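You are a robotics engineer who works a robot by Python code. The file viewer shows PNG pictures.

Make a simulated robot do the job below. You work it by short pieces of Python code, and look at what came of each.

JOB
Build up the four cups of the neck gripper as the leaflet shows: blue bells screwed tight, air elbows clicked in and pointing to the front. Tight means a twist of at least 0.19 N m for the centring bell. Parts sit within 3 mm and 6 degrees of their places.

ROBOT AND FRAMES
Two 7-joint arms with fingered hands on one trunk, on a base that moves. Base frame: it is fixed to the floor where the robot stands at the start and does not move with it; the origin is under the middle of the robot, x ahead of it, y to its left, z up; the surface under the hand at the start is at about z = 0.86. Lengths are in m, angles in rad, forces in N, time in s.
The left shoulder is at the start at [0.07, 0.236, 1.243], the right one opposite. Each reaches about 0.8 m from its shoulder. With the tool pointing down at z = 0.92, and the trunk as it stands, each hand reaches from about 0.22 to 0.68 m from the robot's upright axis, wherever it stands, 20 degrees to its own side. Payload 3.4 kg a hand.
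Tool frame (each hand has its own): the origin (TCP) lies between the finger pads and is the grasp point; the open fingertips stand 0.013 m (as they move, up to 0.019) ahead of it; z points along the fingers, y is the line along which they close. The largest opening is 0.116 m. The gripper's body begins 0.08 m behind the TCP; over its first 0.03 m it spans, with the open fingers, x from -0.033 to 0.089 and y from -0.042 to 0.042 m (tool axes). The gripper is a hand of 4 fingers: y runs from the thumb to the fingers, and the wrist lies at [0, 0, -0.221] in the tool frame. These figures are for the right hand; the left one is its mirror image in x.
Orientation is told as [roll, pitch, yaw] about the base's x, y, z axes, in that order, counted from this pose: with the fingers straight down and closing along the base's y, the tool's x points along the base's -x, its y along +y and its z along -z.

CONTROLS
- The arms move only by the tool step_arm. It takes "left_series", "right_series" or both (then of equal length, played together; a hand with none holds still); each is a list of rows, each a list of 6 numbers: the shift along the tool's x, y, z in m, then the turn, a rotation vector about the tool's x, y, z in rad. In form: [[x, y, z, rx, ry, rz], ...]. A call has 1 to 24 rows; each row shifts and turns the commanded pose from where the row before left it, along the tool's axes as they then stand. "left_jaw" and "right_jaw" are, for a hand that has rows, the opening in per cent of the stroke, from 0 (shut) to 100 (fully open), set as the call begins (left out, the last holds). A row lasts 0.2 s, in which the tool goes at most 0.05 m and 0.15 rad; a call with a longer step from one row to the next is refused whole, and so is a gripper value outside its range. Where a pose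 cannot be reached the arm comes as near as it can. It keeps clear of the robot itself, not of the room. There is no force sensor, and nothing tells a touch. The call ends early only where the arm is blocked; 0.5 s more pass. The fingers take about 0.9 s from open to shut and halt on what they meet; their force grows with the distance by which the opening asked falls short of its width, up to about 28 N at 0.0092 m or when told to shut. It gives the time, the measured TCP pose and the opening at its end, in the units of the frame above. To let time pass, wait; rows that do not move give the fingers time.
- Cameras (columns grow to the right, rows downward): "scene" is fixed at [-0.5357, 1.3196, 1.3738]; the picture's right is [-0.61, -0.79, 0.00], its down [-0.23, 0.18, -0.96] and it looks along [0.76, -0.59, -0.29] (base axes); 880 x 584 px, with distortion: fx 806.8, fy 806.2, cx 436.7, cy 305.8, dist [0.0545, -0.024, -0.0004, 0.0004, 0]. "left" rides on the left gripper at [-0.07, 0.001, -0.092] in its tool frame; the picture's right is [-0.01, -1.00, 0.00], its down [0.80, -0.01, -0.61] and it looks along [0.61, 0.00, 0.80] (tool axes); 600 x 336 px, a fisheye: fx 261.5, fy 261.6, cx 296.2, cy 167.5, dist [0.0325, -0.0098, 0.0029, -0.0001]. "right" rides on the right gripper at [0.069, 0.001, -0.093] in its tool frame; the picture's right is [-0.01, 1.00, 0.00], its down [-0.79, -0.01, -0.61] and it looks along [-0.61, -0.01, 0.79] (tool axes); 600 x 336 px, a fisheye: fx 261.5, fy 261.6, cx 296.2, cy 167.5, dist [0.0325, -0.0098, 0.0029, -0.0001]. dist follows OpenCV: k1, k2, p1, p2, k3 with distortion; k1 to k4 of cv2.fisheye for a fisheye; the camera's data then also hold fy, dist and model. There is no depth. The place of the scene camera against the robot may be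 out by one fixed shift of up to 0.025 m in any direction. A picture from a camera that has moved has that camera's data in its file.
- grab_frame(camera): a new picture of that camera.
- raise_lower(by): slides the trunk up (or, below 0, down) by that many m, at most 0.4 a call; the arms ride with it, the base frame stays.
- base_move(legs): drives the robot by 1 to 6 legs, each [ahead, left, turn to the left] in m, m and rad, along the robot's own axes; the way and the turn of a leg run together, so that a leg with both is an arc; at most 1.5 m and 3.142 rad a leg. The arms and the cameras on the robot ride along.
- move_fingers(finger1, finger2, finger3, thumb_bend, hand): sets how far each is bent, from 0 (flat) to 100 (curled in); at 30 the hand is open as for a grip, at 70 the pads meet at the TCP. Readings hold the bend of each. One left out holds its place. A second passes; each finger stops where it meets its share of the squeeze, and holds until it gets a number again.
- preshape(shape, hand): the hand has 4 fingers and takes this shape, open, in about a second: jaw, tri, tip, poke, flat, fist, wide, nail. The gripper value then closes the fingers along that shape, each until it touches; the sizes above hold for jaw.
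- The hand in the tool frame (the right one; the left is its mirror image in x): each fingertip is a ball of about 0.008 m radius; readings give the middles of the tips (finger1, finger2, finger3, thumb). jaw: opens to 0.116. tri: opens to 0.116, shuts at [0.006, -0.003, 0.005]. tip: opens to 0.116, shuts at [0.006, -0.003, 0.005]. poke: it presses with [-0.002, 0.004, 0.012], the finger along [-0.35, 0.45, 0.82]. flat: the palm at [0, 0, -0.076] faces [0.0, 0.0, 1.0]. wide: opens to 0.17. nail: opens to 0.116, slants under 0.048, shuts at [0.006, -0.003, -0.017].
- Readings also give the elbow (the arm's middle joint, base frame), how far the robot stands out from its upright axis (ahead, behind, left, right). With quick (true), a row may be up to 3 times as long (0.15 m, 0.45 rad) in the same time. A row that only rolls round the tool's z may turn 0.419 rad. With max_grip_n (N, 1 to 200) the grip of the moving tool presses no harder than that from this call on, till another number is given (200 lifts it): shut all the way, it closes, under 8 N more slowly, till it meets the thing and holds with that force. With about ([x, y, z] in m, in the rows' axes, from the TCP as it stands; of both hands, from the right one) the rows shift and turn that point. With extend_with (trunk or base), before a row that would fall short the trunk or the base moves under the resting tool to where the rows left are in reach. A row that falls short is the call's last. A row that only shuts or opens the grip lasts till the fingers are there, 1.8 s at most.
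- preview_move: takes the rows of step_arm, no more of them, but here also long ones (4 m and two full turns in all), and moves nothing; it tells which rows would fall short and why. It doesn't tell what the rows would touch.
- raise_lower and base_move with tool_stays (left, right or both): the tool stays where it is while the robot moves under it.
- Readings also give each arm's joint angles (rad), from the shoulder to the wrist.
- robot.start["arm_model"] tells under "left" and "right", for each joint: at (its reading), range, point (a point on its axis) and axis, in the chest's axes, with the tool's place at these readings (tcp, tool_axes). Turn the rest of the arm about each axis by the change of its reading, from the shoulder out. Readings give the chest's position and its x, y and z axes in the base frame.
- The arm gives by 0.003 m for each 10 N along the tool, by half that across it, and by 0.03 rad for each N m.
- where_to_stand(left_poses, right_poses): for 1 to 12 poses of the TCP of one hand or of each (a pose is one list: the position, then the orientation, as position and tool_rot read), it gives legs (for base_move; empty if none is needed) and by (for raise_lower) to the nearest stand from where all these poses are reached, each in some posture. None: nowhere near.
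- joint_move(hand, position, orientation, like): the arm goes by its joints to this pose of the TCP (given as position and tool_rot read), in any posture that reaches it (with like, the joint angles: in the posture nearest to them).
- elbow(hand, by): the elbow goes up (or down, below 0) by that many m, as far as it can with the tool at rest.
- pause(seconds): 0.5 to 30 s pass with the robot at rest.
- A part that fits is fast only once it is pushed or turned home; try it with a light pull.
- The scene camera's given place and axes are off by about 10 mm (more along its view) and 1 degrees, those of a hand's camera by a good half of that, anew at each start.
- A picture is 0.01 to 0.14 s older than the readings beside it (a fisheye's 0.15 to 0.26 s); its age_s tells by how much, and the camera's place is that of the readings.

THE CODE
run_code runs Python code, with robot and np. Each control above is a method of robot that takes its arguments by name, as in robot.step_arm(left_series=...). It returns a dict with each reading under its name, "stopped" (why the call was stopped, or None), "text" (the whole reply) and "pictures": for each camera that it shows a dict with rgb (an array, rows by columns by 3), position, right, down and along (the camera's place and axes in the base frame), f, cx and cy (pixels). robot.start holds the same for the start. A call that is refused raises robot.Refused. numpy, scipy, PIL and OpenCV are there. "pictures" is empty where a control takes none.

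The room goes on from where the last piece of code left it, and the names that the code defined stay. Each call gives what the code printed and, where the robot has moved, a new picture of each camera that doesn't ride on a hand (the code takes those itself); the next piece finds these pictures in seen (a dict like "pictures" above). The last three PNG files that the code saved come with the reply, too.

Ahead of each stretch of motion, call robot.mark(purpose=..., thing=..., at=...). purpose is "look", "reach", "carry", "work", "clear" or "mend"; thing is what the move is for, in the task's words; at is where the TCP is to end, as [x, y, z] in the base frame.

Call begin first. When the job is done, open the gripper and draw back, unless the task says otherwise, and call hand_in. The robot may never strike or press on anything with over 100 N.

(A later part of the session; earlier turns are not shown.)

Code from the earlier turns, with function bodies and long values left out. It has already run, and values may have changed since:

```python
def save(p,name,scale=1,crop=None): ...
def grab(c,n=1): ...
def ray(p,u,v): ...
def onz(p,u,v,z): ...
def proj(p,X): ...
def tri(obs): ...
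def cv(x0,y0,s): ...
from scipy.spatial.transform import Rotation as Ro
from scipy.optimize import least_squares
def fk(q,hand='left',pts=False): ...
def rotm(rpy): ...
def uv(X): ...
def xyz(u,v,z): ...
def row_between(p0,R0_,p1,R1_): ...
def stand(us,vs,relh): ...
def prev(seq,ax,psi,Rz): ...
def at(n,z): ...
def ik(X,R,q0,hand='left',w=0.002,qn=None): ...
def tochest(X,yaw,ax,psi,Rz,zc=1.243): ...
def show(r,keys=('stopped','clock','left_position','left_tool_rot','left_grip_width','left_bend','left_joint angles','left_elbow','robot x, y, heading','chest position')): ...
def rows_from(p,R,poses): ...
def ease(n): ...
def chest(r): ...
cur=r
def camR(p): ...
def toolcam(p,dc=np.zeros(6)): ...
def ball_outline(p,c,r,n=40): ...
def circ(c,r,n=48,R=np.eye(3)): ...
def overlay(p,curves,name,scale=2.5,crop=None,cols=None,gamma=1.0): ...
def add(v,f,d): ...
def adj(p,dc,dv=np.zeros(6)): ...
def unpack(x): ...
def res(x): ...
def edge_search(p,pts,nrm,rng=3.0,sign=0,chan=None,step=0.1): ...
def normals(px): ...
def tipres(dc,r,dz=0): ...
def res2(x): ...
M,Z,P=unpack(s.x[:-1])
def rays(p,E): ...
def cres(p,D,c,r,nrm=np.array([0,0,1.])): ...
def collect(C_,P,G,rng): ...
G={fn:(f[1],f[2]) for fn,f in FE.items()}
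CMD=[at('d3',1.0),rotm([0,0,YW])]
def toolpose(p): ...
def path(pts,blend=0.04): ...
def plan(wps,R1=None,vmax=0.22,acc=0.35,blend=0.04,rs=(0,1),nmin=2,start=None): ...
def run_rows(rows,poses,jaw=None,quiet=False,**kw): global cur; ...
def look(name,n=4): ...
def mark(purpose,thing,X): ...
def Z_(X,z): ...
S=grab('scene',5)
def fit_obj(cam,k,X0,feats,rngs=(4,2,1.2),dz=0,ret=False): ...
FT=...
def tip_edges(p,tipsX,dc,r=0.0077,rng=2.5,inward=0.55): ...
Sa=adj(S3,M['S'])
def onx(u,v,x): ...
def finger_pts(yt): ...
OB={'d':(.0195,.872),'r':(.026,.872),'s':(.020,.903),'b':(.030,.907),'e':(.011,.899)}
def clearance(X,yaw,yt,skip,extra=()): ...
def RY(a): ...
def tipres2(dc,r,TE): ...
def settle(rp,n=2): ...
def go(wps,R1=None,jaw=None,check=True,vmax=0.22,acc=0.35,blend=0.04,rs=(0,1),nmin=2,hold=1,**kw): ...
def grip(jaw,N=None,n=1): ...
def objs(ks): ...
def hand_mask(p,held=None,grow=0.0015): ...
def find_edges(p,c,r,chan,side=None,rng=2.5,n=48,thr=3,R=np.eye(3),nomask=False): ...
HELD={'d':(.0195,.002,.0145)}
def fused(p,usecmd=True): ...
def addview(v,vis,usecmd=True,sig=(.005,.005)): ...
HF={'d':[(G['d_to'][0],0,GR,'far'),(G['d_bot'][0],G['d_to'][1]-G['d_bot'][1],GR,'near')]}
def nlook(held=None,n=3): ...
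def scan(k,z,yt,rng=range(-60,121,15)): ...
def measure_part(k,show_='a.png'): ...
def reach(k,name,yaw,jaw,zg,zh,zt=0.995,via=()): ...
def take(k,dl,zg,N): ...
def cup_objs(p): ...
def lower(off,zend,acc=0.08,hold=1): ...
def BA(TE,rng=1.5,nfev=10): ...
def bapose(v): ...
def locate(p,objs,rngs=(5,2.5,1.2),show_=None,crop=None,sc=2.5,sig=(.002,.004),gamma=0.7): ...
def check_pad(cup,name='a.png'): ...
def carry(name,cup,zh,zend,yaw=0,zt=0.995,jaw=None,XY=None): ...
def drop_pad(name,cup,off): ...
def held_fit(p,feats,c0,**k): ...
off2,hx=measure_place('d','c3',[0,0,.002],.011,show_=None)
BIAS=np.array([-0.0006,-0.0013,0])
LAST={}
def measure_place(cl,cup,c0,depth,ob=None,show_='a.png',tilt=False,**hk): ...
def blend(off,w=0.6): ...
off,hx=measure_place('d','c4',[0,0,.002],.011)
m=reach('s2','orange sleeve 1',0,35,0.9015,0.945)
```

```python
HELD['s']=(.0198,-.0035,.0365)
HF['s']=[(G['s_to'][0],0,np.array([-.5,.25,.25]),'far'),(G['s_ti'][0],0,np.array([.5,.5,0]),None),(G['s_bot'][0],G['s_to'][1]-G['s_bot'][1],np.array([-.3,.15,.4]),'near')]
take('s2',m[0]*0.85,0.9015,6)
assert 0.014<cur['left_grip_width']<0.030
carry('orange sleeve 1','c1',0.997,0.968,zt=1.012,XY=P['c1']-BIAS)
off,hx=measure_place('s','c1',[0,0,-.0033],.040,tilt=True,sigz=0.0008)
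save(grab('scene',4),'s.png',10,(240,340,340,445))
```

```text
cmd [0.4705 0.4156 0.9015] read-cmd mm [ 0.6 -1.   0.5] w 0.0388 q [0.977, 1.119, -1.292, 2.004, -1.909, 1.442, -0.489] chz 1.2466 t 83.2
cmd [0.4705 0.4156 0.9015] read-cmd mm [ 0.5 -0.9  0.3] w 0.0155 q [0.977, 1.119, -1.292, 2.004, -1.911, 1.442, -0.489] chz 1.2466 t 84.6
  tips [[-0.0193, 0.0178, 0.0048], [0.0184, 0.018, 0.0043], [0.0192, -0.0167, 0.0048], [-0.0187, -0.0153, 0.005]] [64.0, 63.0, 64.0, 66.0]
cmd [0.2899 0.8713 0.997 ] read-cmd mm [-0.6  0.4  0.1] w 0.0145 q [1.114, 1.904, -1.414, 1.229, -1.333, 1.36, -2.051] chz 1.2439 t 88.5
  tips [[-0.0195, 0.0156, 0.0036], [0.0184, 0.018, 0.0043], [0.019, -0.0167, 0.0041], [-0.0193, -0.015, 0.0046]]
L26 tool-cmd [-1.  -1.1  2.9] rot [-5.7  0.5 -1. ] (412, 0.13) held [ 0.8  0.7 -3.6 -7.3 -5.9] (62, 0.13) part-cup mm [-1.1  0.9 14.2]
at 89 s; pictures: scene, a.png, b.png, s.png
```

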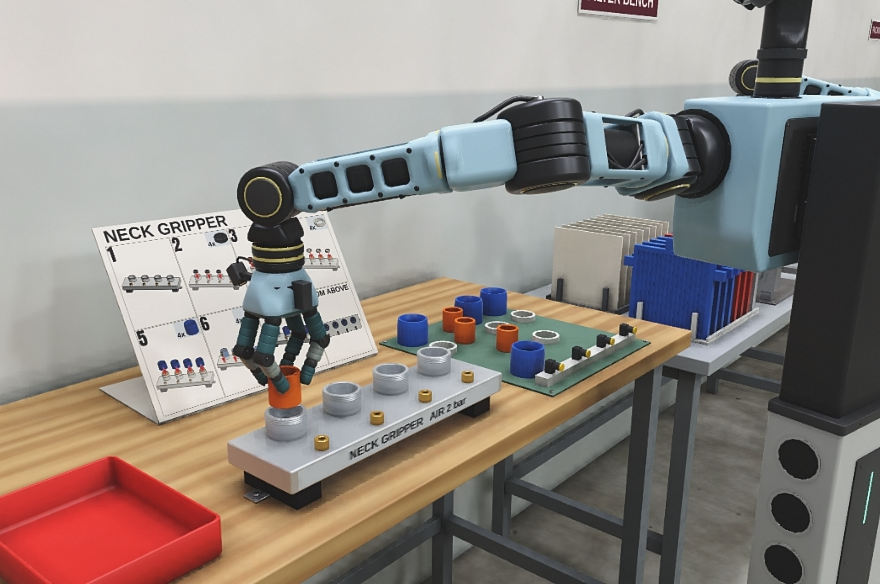

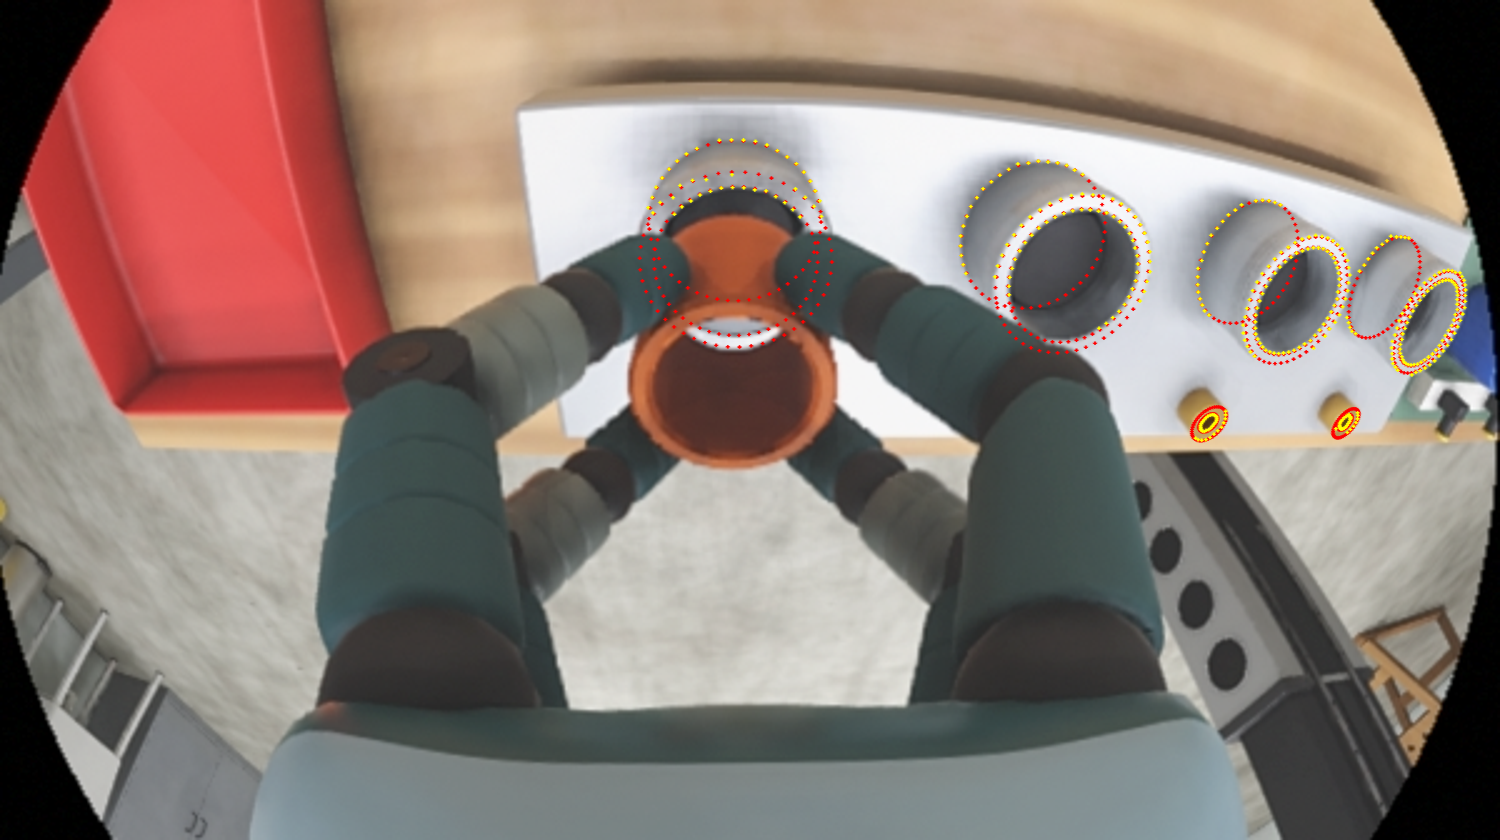

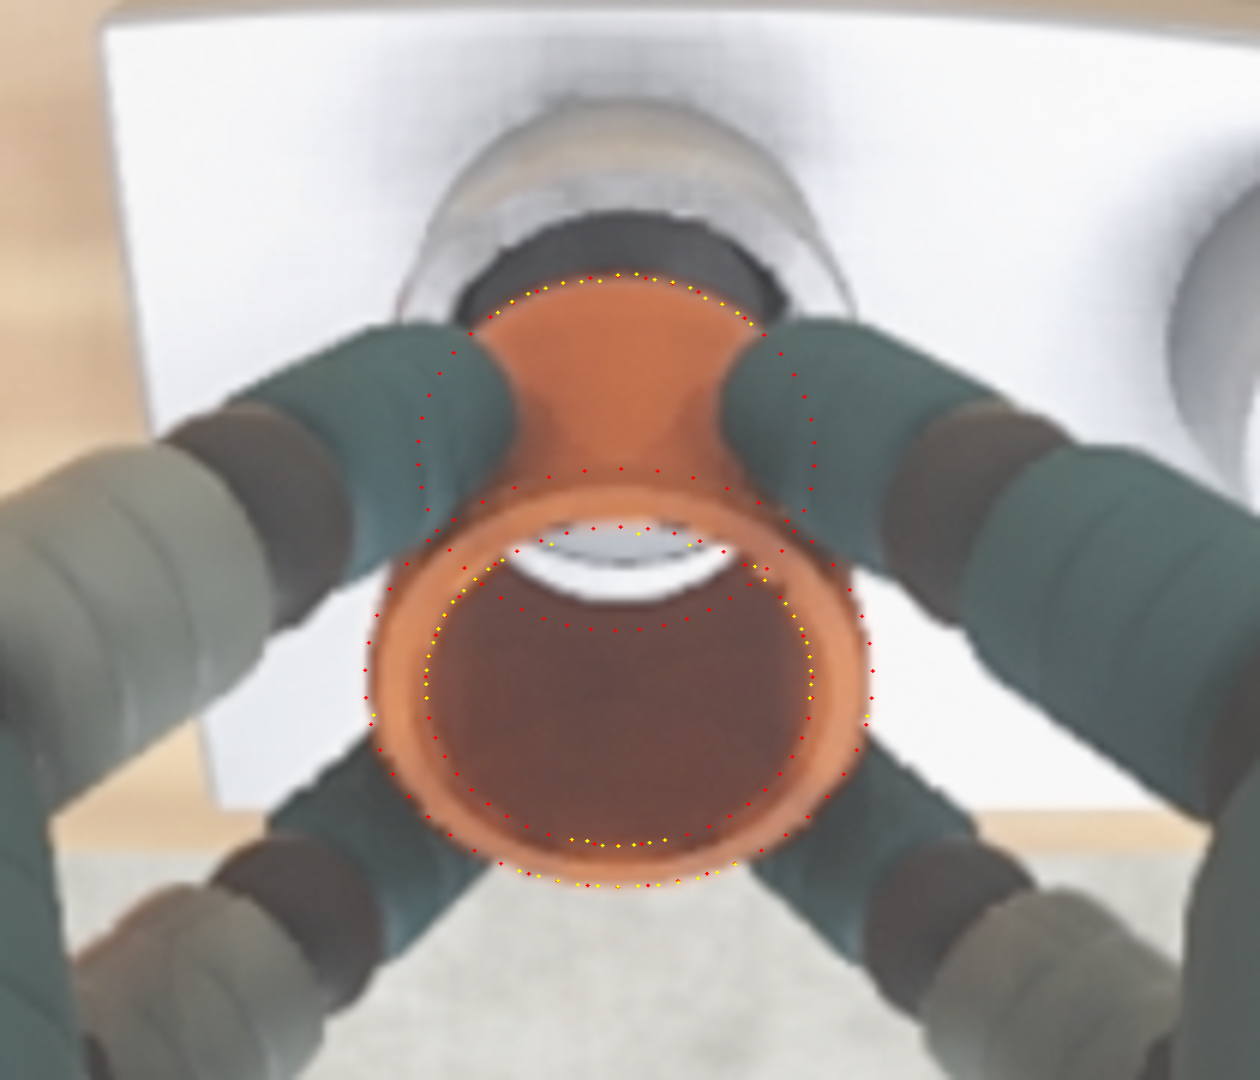

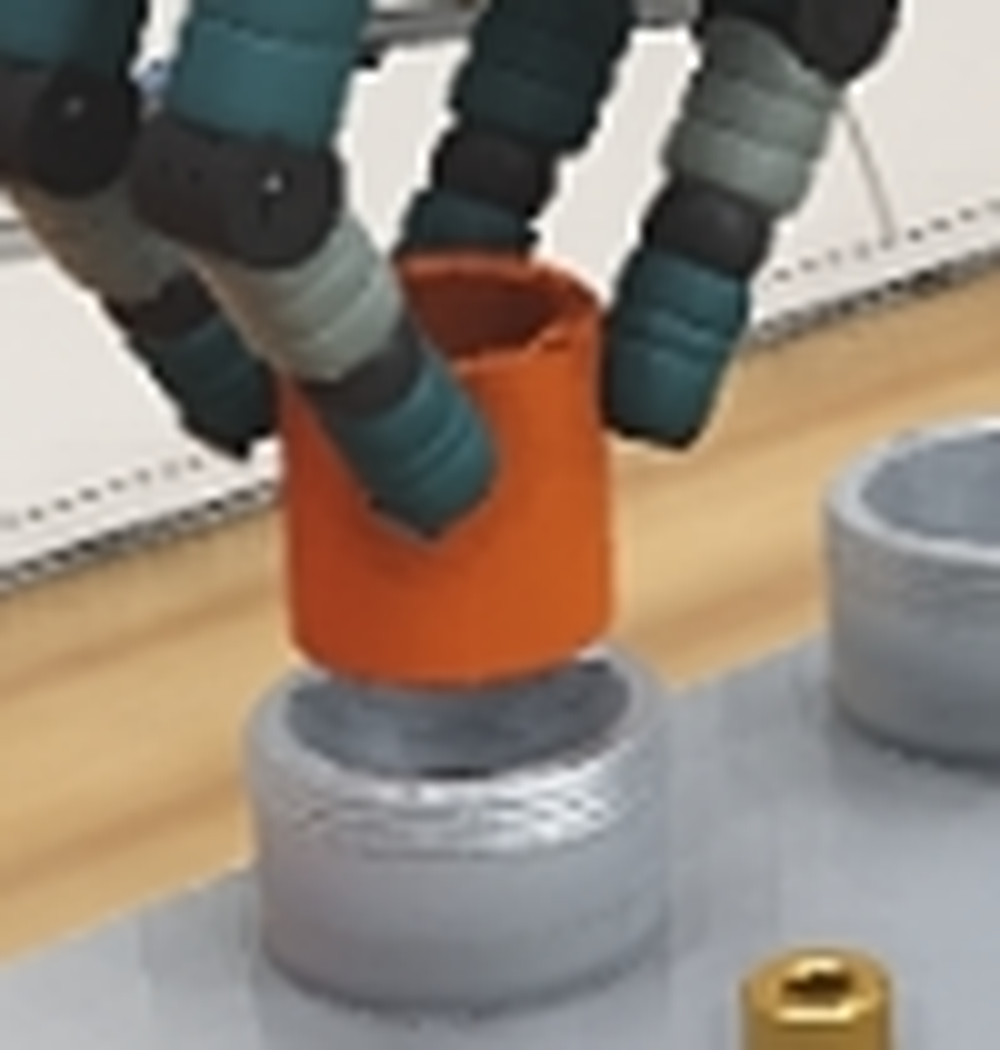

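```python
def insert(off,zend,first=0.007,acc=0.05,vmax=0.03,hold=1):
    tgt=np.r_[CMD[0][:2]-off[:2],zend]
    go([Z_(tgt,CMD[0][2]-first),tgt],acc=acc,vmax=vmax,blend=0.003,hold=hold)
def seated_fit(p,cup,feats,ob=None,name='a.png',z0=None):
    tp,R,cam,info=locate(fused(p),ob or cup_objs(p),sig=(.0012,.003)); LAST.update(err=tp-CMD[0],cam=cam)
    x=np.r_[P[cup][:2],z0,0,0]
    for rng in (4,2,1.2):
        Rr=Ro.from_rotvec([x[3],x[4],0]).as_matrix(); oo=[]
        for r_,d,ch,side in feats:
            E=find_edges(cam,x[:3]-Rr[:,2]*d,r_,ch,side,rng,n=72,thr=2,R=Rr)
            if len(E)>2: oo.append((r_,d,rays(cam,E),E))
        def f(x):
            n_=Ro.from_rotvec([x[3],x[4],0]).as_matrix()[:,2]
            return np.r_[np.concatenate([cres(cam,D,x[:3]-n_*d,r_,n_) for r_,d,D,E in oo])/0.5,(x[:2]-P[cup][:2])/0.0015,x[3:]/0.03]
        x=least_squares(f,x,loss='cauchy',x_scale=1e-3).x
    if name: overlay(cam,[proj(cam,circ(x[:3]-Rr[:,2]*o[1],o[0],48,Rr)) for o in oo]+[o[3] for o in oo],name,5,(190,40,410,240),cols=[(255,0,0)]*len(oo)+[(255,255,0)]*len(oo),gamma=0.7)
    print(p['name'],'tool-cmd',((tp-CMD[0])*1e3).round(1),info,'part xy off',((x[:2]-P[cup][:2])*1e3).round(1),'top z %.4f'%x[2],'tilt deg',np.degrees(x[3:]).round(1)); return x
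insert(blend(off,0.8),0.9678)
dz=cur['left_position'][2]-CMD[0][2]
off2,hx=measure_place('s','c1',[0,0,-.0033],.040,tilt=True,sigz=0.002,show_=None)
if abs(off2[2]+0.018)<0.003:
    mark('clear','orange sleeve 1',CMD[0]+[0,0,0.04]); grip(35)
    seated_fit(nlook((.0198,-.0035,.019)),'c1',HF['s'][:2],z0=.971)
```

```text
cmd [0.2907 0.8705 0.9678] read-cmd mm [-0.7 -2.2  3.3] w 0.0145 q [1.096, 1.88, -1.487, 1.225, -1.302, 1.274, -2.049] chz 1.245 t 90.4
L27 tool-cmd [-0.9 -1.9  2.3] rot [-1.4 -0.7 -0.1] (311, 0.16) held [ 0.3  0.7 -4.5 -4.3 -9.7] (73, 0.18) part-cup mm [  0.5  -0.5 -14.6]
at 90 s; pictures: scene, b.png
```

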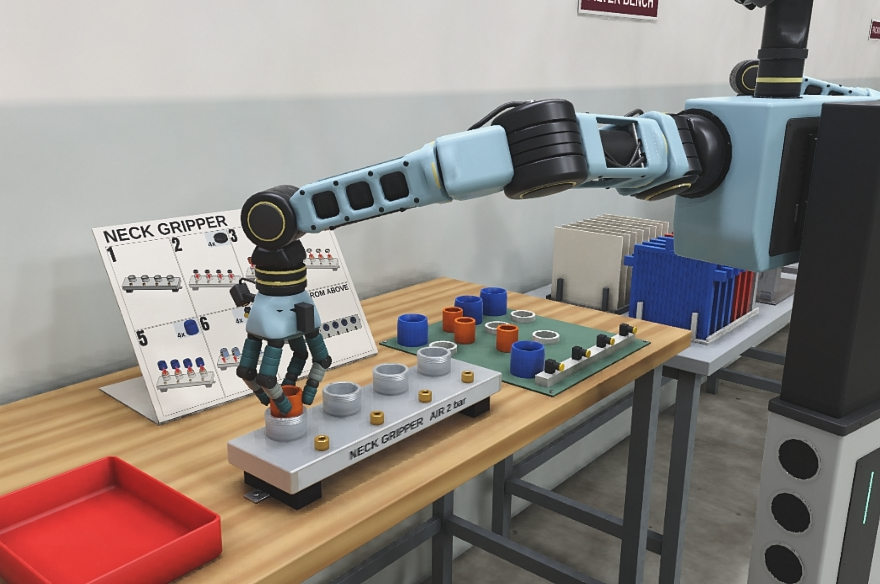

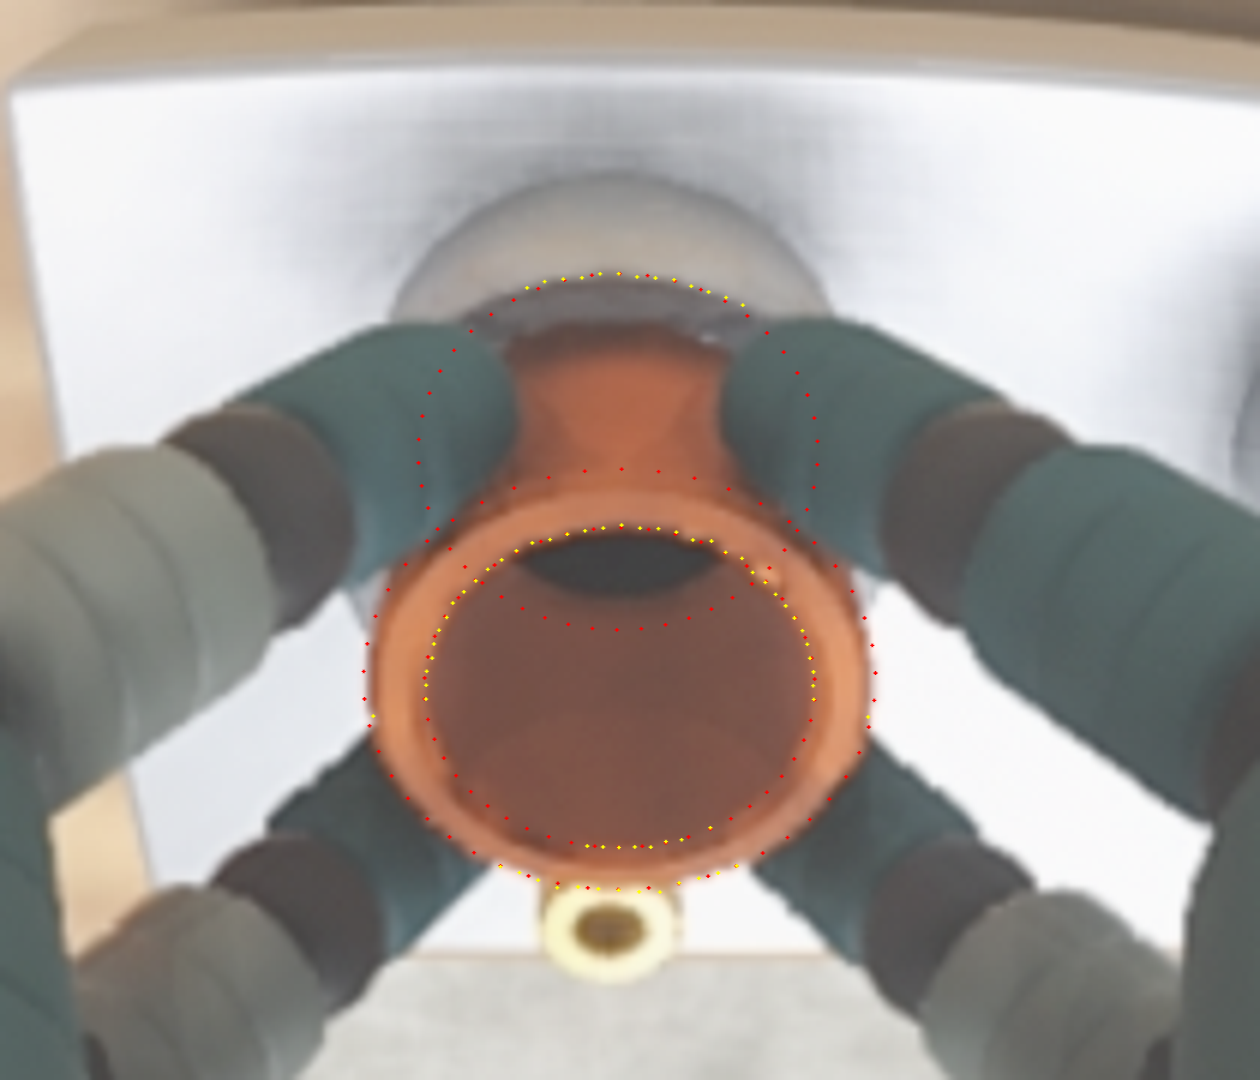

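```python
mark('clear','orange sleeve 1',CMD[0]+[0,0,0.04]); grip(35)
x=seated_fit(nlook((.0198,-.006,.019)),'c1',HF['s'][:2],z0=.973)
S=grab('scene',5); Sa=adj(S,M['S'])
overlay(Sa,[proj(Sa,circ(Z_(P['c1'],z),r_,30)) for z,r_ in [(x[2],.0196),(.9493,.0245)]],'s.png',12,(250,370,330,445))
```

```text
cmd [0.2907 0.8705 0.9678] read-cmd mm [-1.3 -2.3 -0.5] w 0.0403 q [1.096, 1.88, -1.492, 1.227, -1.3, 1.269, -2.049] chz 1.245 t 91.6
  tips [[-0.0189, 0.029, 0.0056], [0.0186, 0.0287, 0.0054], [0.0186, -0.0295, 0.005], [-0.019, -0.0293, 0.0053]] [55.0, 55.0, 56.0, 56.0]
Traceback (most recent call last):
  File "code51", line 3, in <module>
    x=seated_fit(nlook((.0198,-.006,.019)),'c1',HF['s'][:2],z0=.973)
  File "code50", line 16, in seated_fit
    x=least_squares(f,x,loss='cauchy',x_scale=1e-3).x
      ~~~~~~~~~~~~~^^^^^^^^^^^^^^^^^^^^^^^^^^^^^^^^
  File "code50", line 15, in f
    return np.r_[np.concatenate([cres(cam,D,x[:3]-n_*d,r_,n_) for r_,d,D,E in oo])/0.5,(x[:2]-P[cup][:2])/0.0015,x[3:]/0.03]
                 ~~~~~~~~~~~~~~^^^^^^^^^^^^^^^^^^^^^^^^^^^^^^^^^^^^^^^^^^^^^^^^^^^
ValueError: need at least one array to concatenate
at 92 s; pictures: scene
```

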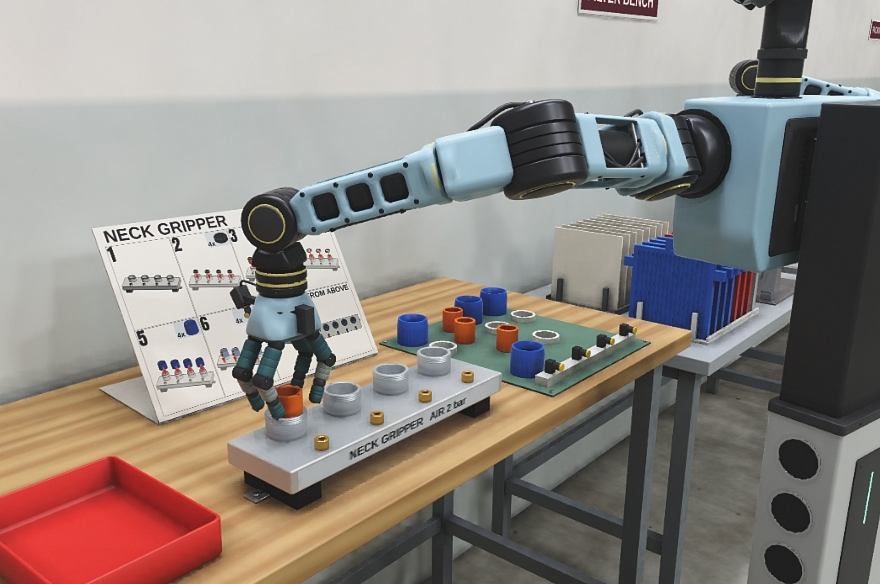

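```python
def seated_fit(p,cup,feats,ob=None,name='a.png',z0=None):
    tp,R,cam,info=locate(fused(p),ob or cup_objs(p),sig=(.0012,.003)); LAST.update(err=tp-CMD[0],cam=cam)
    cam=dict(cam); cam['mask']=hand_mask(dict(p),None,0.0005)
    x=np.r_[P[cup][:2],z0,0,0]
    for rng in (4,2,1.2):
        Rr=Ro.from_rotvec([x[3],x[4],0]).as_matrix(); oo=[]
        for r_,d,ch,side in feats:
            E=find_edges(cam,x[:3]-Rr[:,2]*d,r_,ch,side,rng,n=72,thr=2,R=Rr)
            if len(E)>2: oo.append((r_,d,rays(cam,E),E))
        def f(x):
            n_=Ro.from_rotvec([x[3],x[4],0]).as_matrix()[:,2]
            return np.r_[np.concatenate([cres(cam,D,x[:3]-n_*d,r_,n_) for r_,d,D,E in oo])/0.5,(x[:2]-P[cup][:2])/0.0015,x[3:]/0.03]
        x=least_squares(f,x,loss='cauchy',x_scale=1e-3).x
    if name: overlay(cam,[proj(cam,circ(x[:3]-Rr[:,2]*o[1],o[0],48,Rr)) for o in oo]+[o[3] for o in oo],name,5,(190,40,410,240),cols=[(255,0,0)]*len(oo)+[(255,255,0)]*len(oo),gamma=0.7)
    print(p['name'],'tool-cmd',((tp-CMD[0])*1e3).round(1),info,'part xy off',((x[:2]-P[cup][:2])*1e3).round(1),'top z %.4f'%x[2],'tilt deg',np.degrees(x[3:]).round(1)); return x
x=seated_fit(nlook((.0198,-.006,.019)),'c1',HF['s'][:2],z0=.974)
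S=grab('scene',5); Sa=adj(S,M['S'])
overlay(Sa,[proj(Sa,circ(Z_(P['c1'],z),r_,30)) for z,r_ in [(x[2],.0196),(.9493,.0245)]],'s.png',12,(250,370,330,445))
```

```text
L29 tool-cmd [-1.4 -2.5 -0.8] (313, 0.17) part xy off [-0.9 -1.4] top z 0.9736 tilt deg [-0.1  0.6]
at 92 s; pictures: a.png, s.png
```

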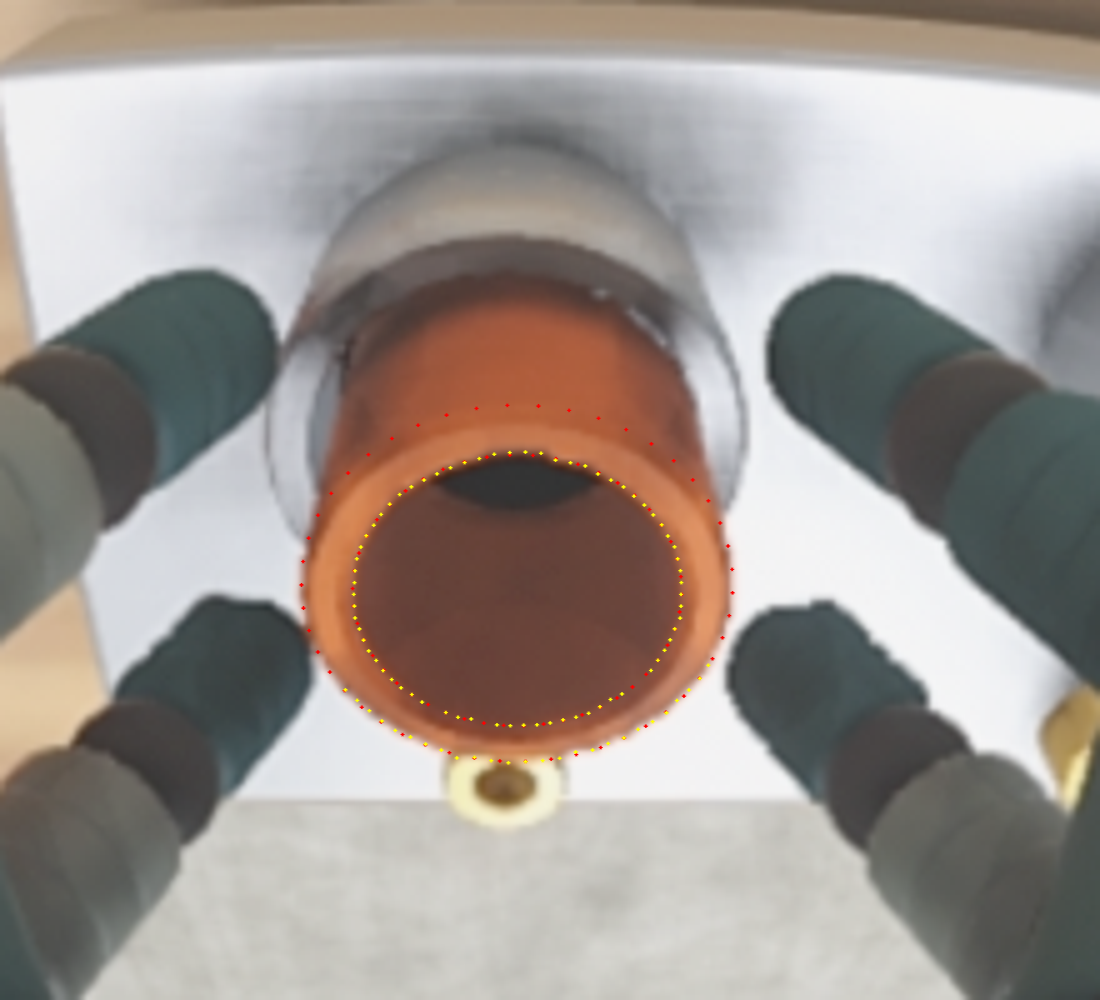

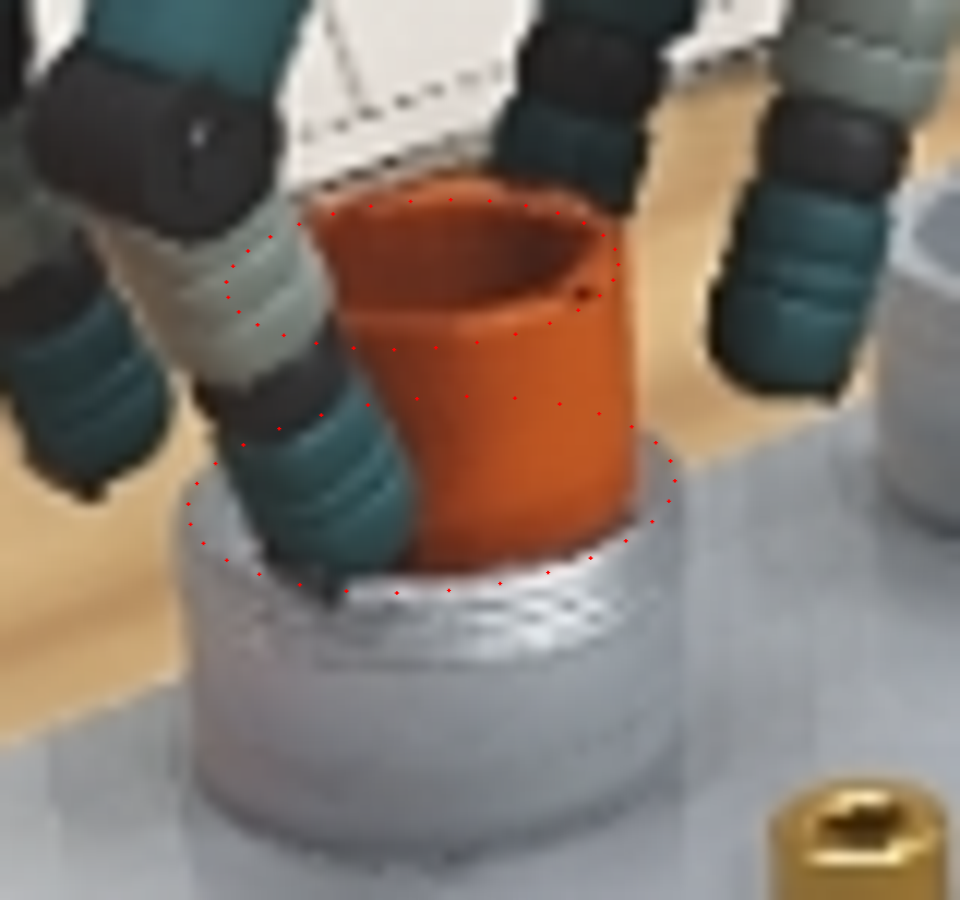

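```python
SL={'c1':x}
def do_sleeve(k,name,cup,yaw=0,jaw=35,zg=0.9015,m=None):
    if m is None:
        m=reach(k,name,yaw,jaw,zg,0.945,zt=1.015)
        assert m[1]>40 and m[2]<0.35 and np.linalg.norm(m[0])<0.005
    take(k,m[0]*0.8,zg,6)
    assert 0.012<cur['left_grip_width']<0.030
    d=zg-0.9015
    carry(name,cup,0.997+d,0.97+d,zt=1.012+d,XY=P[cup]-BIAS)
    off,hx=measure_place('s',cup,[0,0,-.0035+d],.040,tilt=True,sigz=0.0008,show_=None)
    assert np.linalg.norm(off[:2])<0.004 and np.abs(hx[3:]).max()<0.04
    insert(blend(off,0.8),0.9703+d)
    assert cur['left_position'][2]-CMD[0][2]<0.004
    mark('clear',name,CMD[0]+[0,0,0.04]); grip(35)
    SL[cup]=seated_fit(nlook((.0198,-.006,.019)),cup,HF['s'][:2],z0=.974)
def cup_objs(p):
    o=[(P[k],fn,0) for k in ['p1','p2','p3','p4'] for fn in FT['p']]
    for k in ['c1','c2','c3','c4']: o+=[(P[k],fn,0) for fn in (FT['c'] if k not in SL else ['c_bot'])]
    return o
do_sleeve('s1','orange sleeve 2','c2')
```

```text
cmd [0.4698 0.3302 0.945 ] read-cmd mm [-0.1 -1.3 -1.1] w 0.0402 q [1.091, 0.892, -1.286, 2.044, -1.88, 1.618, -0.258] chz 1.2449 t 96.1
L30 s1 seen-model mm [0.5 0.5] seen-tool [0.8 1.9] n 96 med 0.22
cmd [0.4705 0.3317 0.9015] read-cmd mm [ 1.7 -0.3  0.1] w 0.0402 q [1.023, 0.88, -1.335, 1.983, -1.963, 1.529, -0.288] chz 1.2449 t 97.7
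cmd [0.4705 0.3317 0.9015] read-cmd mm [ 1.8 -0.3  0.1] w 0.0156 q [1.023, 0.88, -1.335, 1.984, -1.963, 1.529, -0.288] chz 1.2449 t 99.2
  tips [[-0.0191, 0.0162, 0.0045], [0.0184, 0.0185, 0.0052], [0.0185, -0.0182, 0.0043], [-0.0195, -0.0143, 0.004]] [65.0, 63.0, 63.0, 66.0]
cmd [0.31   0.7789 0.997 ] read-cmd mm [-1.9 -0.6  0.7] w 0.0149 q [1.1, 2.049, -1.393, 1.693, -1.386, 1.304, -1.721] chz 1.2445 t 103.9
  tips [[-0.0191, 0.0162, 0.0045], [0.0187, 0.0166, 0.0053], [0.0185, -0.0182, 0.0043], [-0.0195, -0.0143, 0.004]]
L31 tool-cmd [-1.4 -0.8  0.1] rot [-1.   0.5 -0.5] (281, 0.16) held [  1.1  -0.   -3.6  18.4 -10.1] (66, 0.14) part-cup mm [-1.3 -0.4 11.5]
cmd [0.3107 0.7797 0.9703] read-cmd mm [-1.9 -1.4  1.6] w 0.0149 q [1.08, 2.021, -1.452, 1.681, -1.391, 1.225, -1.717] chz 1.2445 t 105.8
cmd [0.3107 0.7797 0.9703] read-cmd mm [-0.8 -0.7  0.4] w 0.0412 q [1.08, 2.019, -1.454, 1.681, -1.391, 1.223, -1.717] chz 1.2445 t 107.1
  tips [[-0.0188, 0.0292, 0.0044], [0.0186, 0.0288, 0.0041], [0.0192, -0.0293, 0.0055], [-0.0189, -0.0288, 0.0054]] [56.0, 56.0, 56.0, 56.0]
L32 tool-cmd [-1.4 -2.2 -0. ] (269, 0.2) part xy off [-1.7 -0.3] top z 0.9734 tilt deg [-0.1  0.3]
at 107 s; pictures: scene, b.png, a.png
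```

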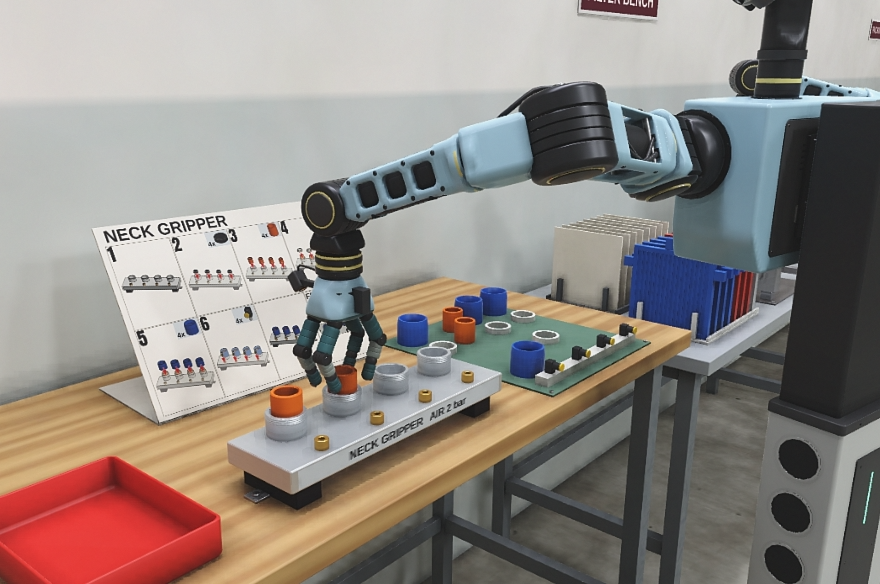

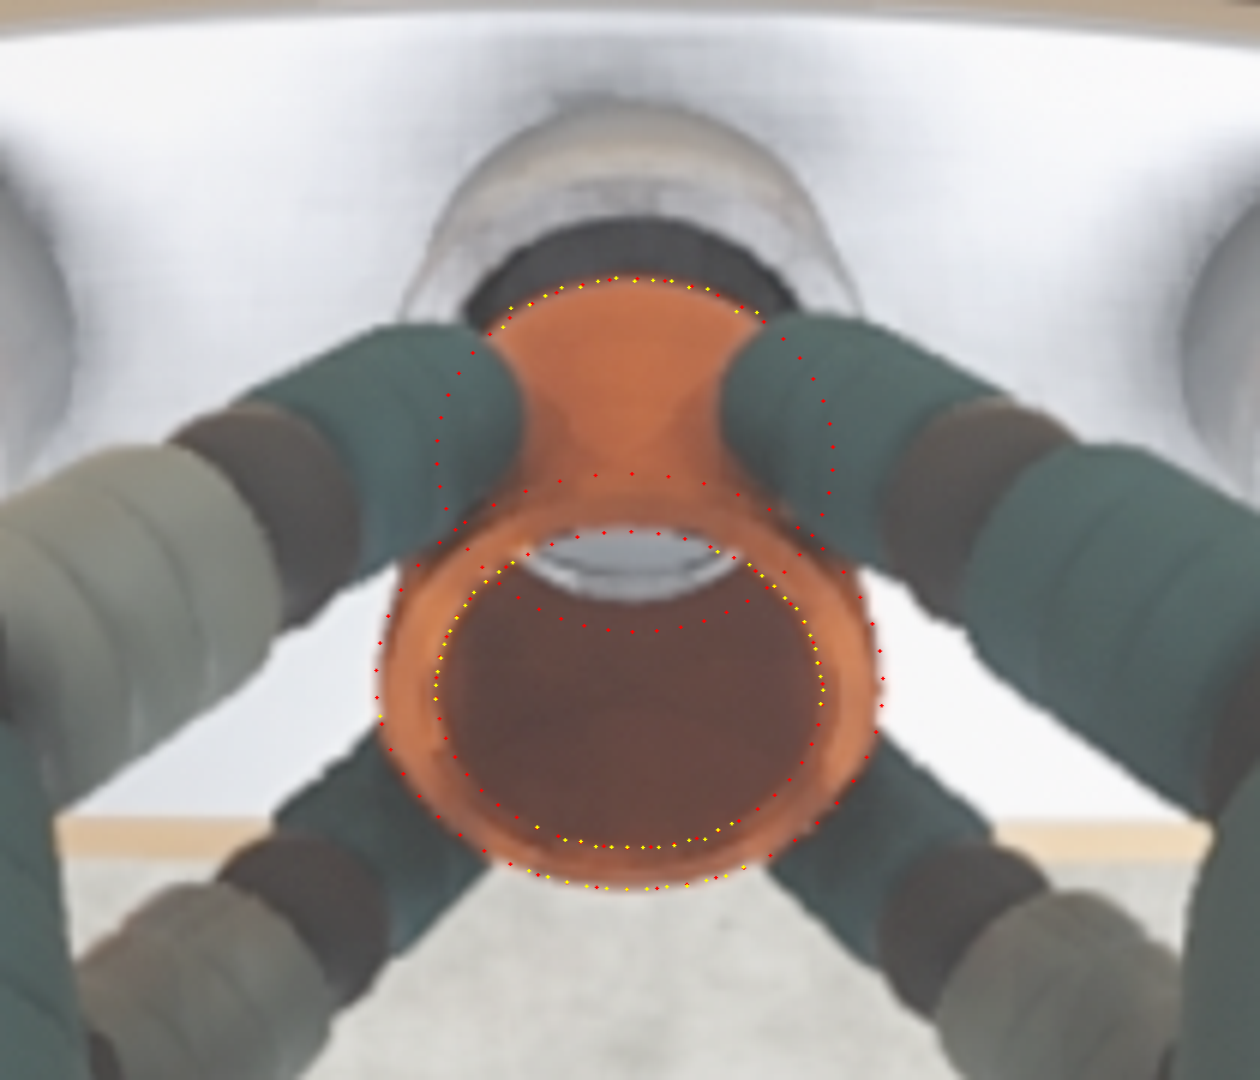

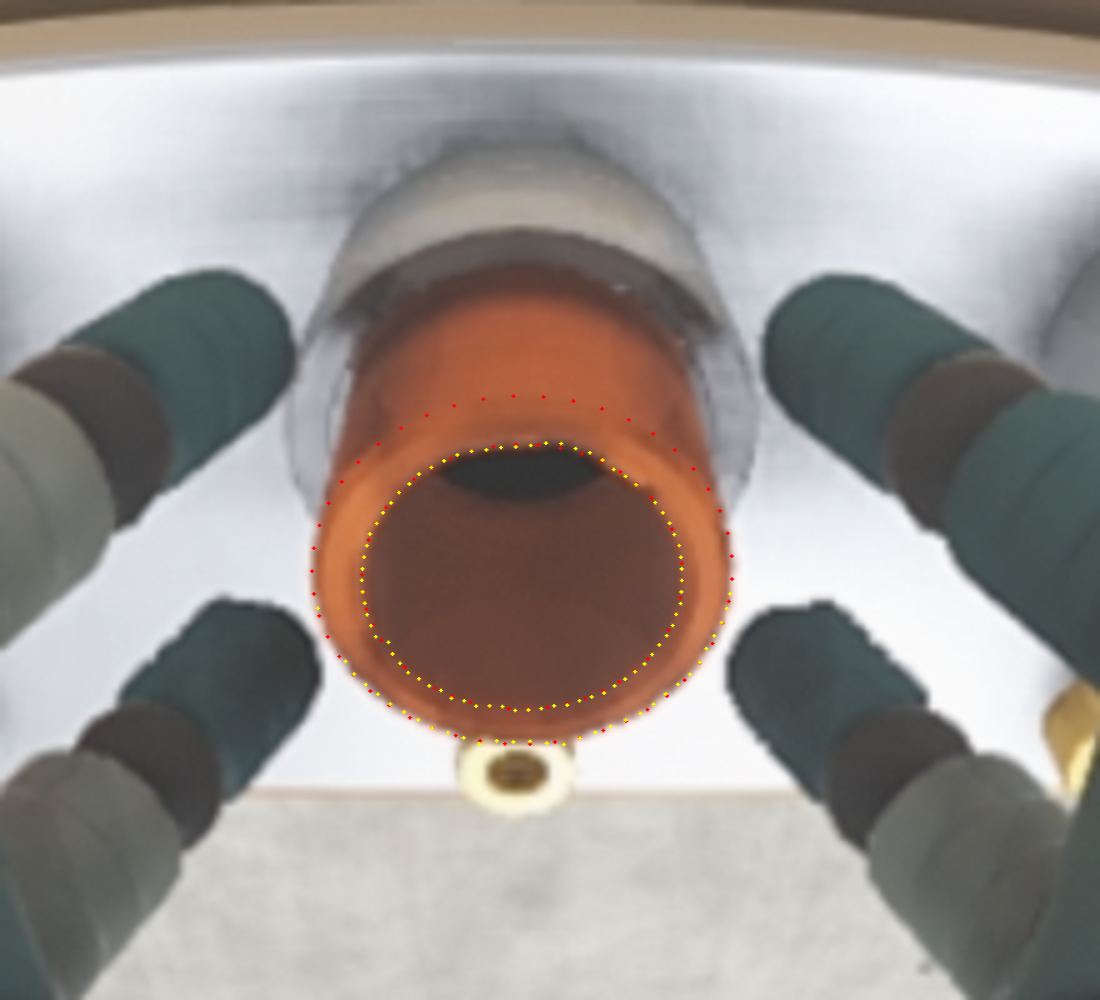

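```python
BIAS=np.array([-0.001,-0.0016,0])
do_sleeve('s3','orange sleeve 3','c3',yaw=-5)
for zg in (.9015,.905): scan('s4',zg,.027,range(-90,121,15))
```

```text
cmd [0.5501 0.3644 0.945 ] read-cmd mm [-0.7 -0.7  0.2] w 0.0407 q [1.143, 0.806, -1.255, 1.693, -1.859, 1.604, -0.614] chz 1.2439 t 111.4
L33 s3 seen-model mm [-0.2  1.7] seen-tool [0.2 1.8] n 100 med 0.19
cmd [0.5502 0.3658 0.9015] read-cmd mm [-0.8 -0.2 -0.6] w 0.0407 q [1.08, 0.792, -1.292, 1.646, -1.913, 1.517, -0.634] chz 1.2439 t 113.0
cmd [0.5502 0.3658 0.9015] read-cmd mm [-0.8 -0.3 -0.8] w 0.0191 q [1.08, 0.792, -1.293, 1.646, -1.913, 1.517, -0.632] chz 1.2439 t 114.5
  tips [[-0.0196, 0.0186, 0.0034], [0.0184, 0.0166, 0.0034], [0.0183, -0.0169, 0.0042], [-0.0189, -0.0163, 0.0041]] [63.0, 64.0, 64.0, 64.0]
cmd [0.3304 0.6868 0.997 ] read-cmd mm [ 1.3  0.1 -2.3] w 0.0179 q [1.063, 2.072, -1.33, 2.023, -1.447, 1.281, -1.401] chz 1.243 t 118.8
  tips [[-0.0185, 0.0164, 0.0037], [0.0192, 0.0161, 0.0032], [0.0183, -0.0169, 0.0042], [-0.0193, -0.0158, 0.0051]]
L34 tool-cmd [ 0.1 -0.7 -1.5] rot [ 0.8  2.9 -3.2] (176, 0.16) held [ -1.7  -0.4  -4.5 -31.3  -9.9] (55, 0.31) part-cup mm [ 2.9  2.2 10.8]
cmd [0.3283 0.6854 0.9703] read-cmd mm [3.6 0.  7.3] w 0.0187 q [1.042, 2.056, -1.372, 2.014, -1.471, 1.218, -1.396] chz 1.2431 t 120.9
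Traceback (most recent call last):
  File "code54", line 3, in <module>
    do_sleeve('s3','orange sleeve 3','c3',yaw=-5)
    ~~~~~~~~~^^^^^^^^^^^^^^^^^^^^^^^^^^^^^^^^^^^^
  File "code53", line 14, in do_sleeve
    assert cur['left_position'][2]-CMD[0][2]<0.004
           ^^^^^^^^^^^^^^^^^^^^^^^^^^^^^^^^^^^^^^^
AssertionError
at 121 s; pictures: scene, a.png, b.png
```

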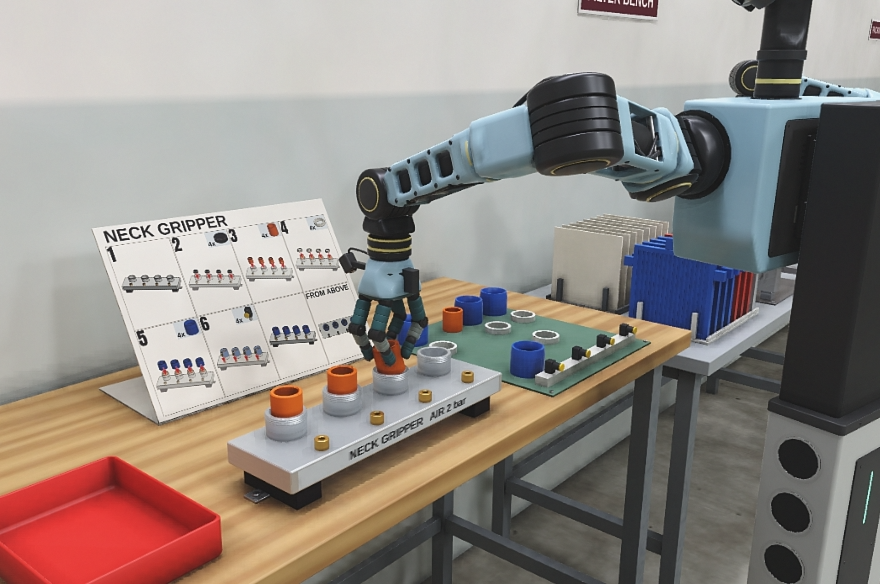

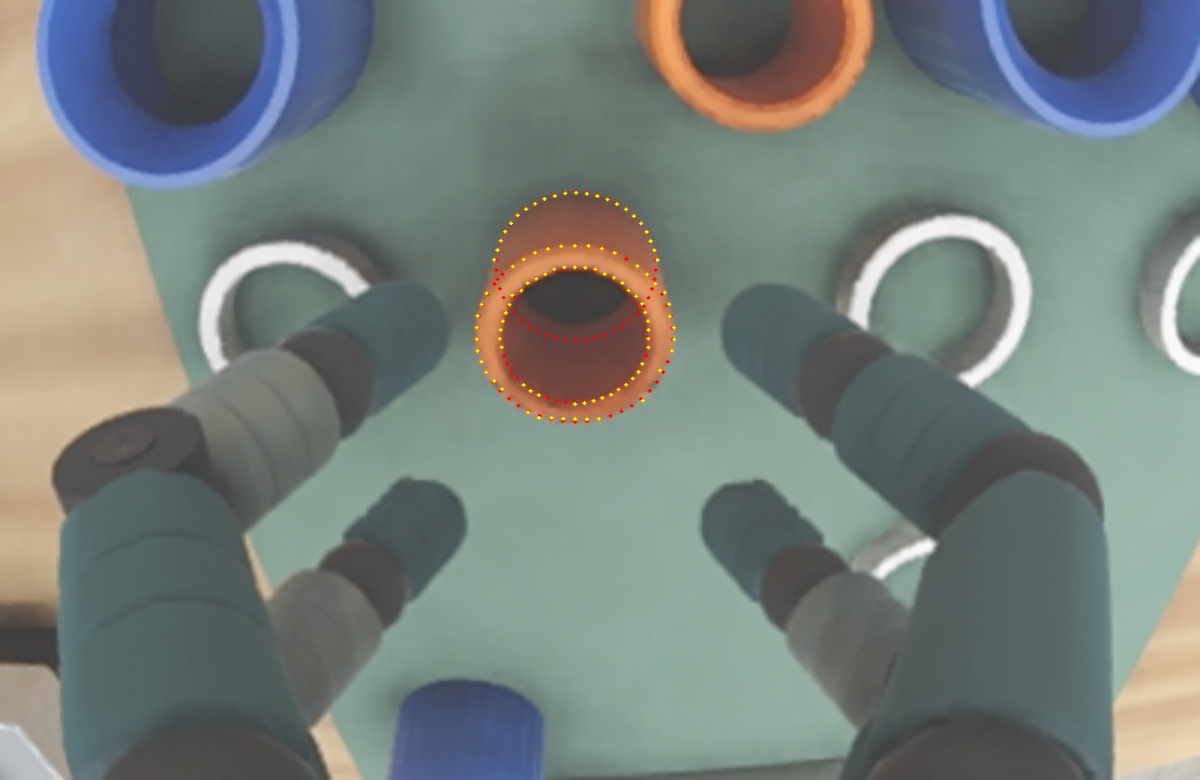

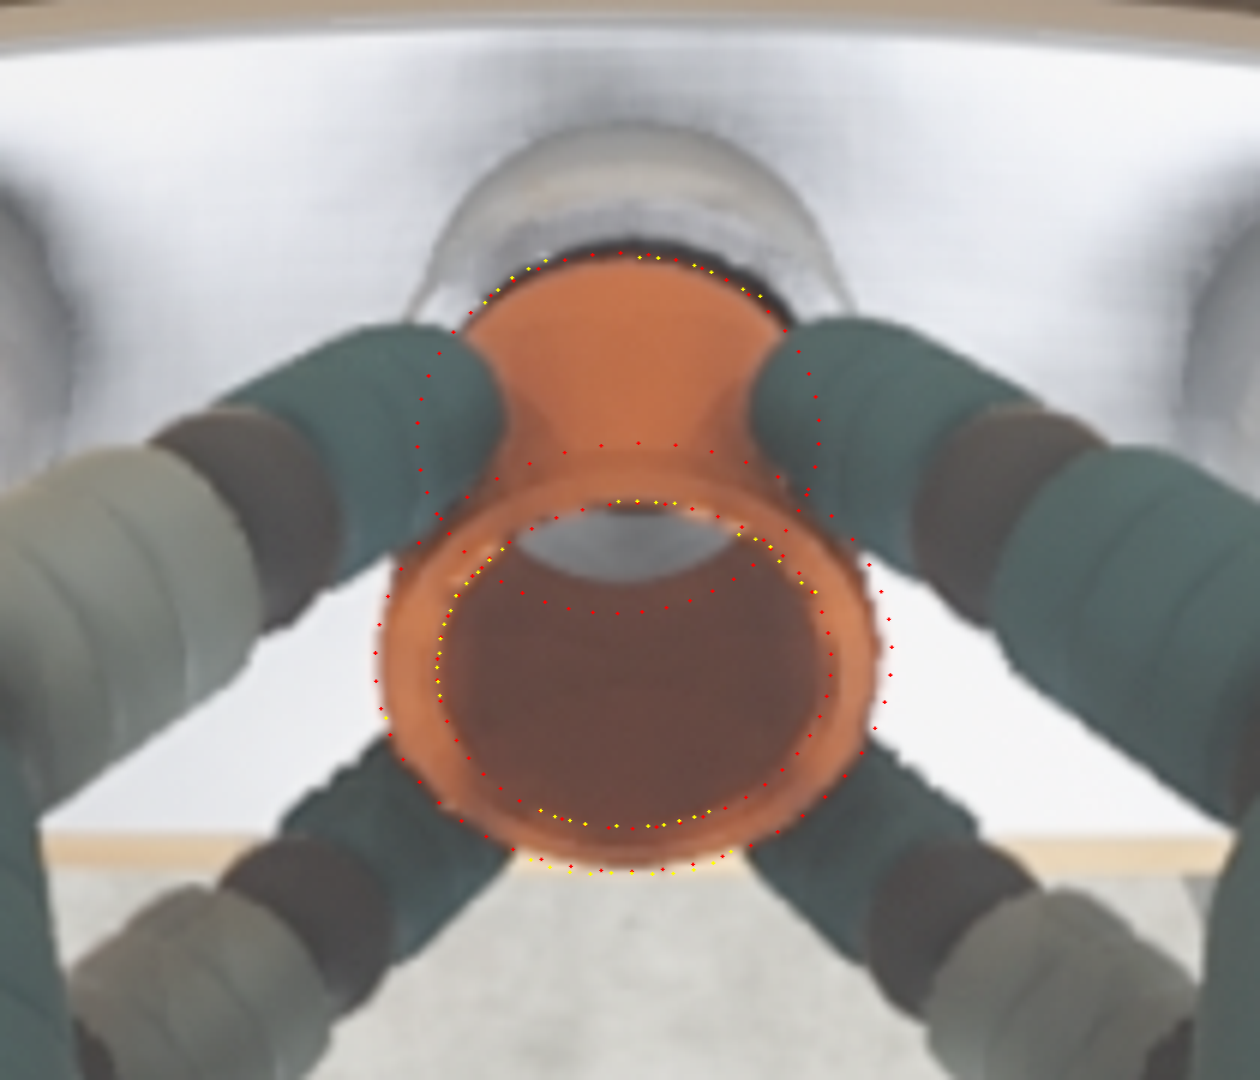

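```python
print(cur['left_fingertips'],cur['left_tool_rot'])
p=nlook(HELD['s']); save(p,'a.png',5,(170,40,420,240)); save(grab('scene',5),'s.png',12,(345,320,435,405))
```

```text
[[-0.0187, 0.021, 0.0047], [0.0187, 0.0179, 0.0036], [0.0188, -0.0121, 0.0024], [-0.0195, -0.0136, 0.0027]] [0.007, -0.004, 0.21]
at 121 s; pictures: a.png, s.png
```

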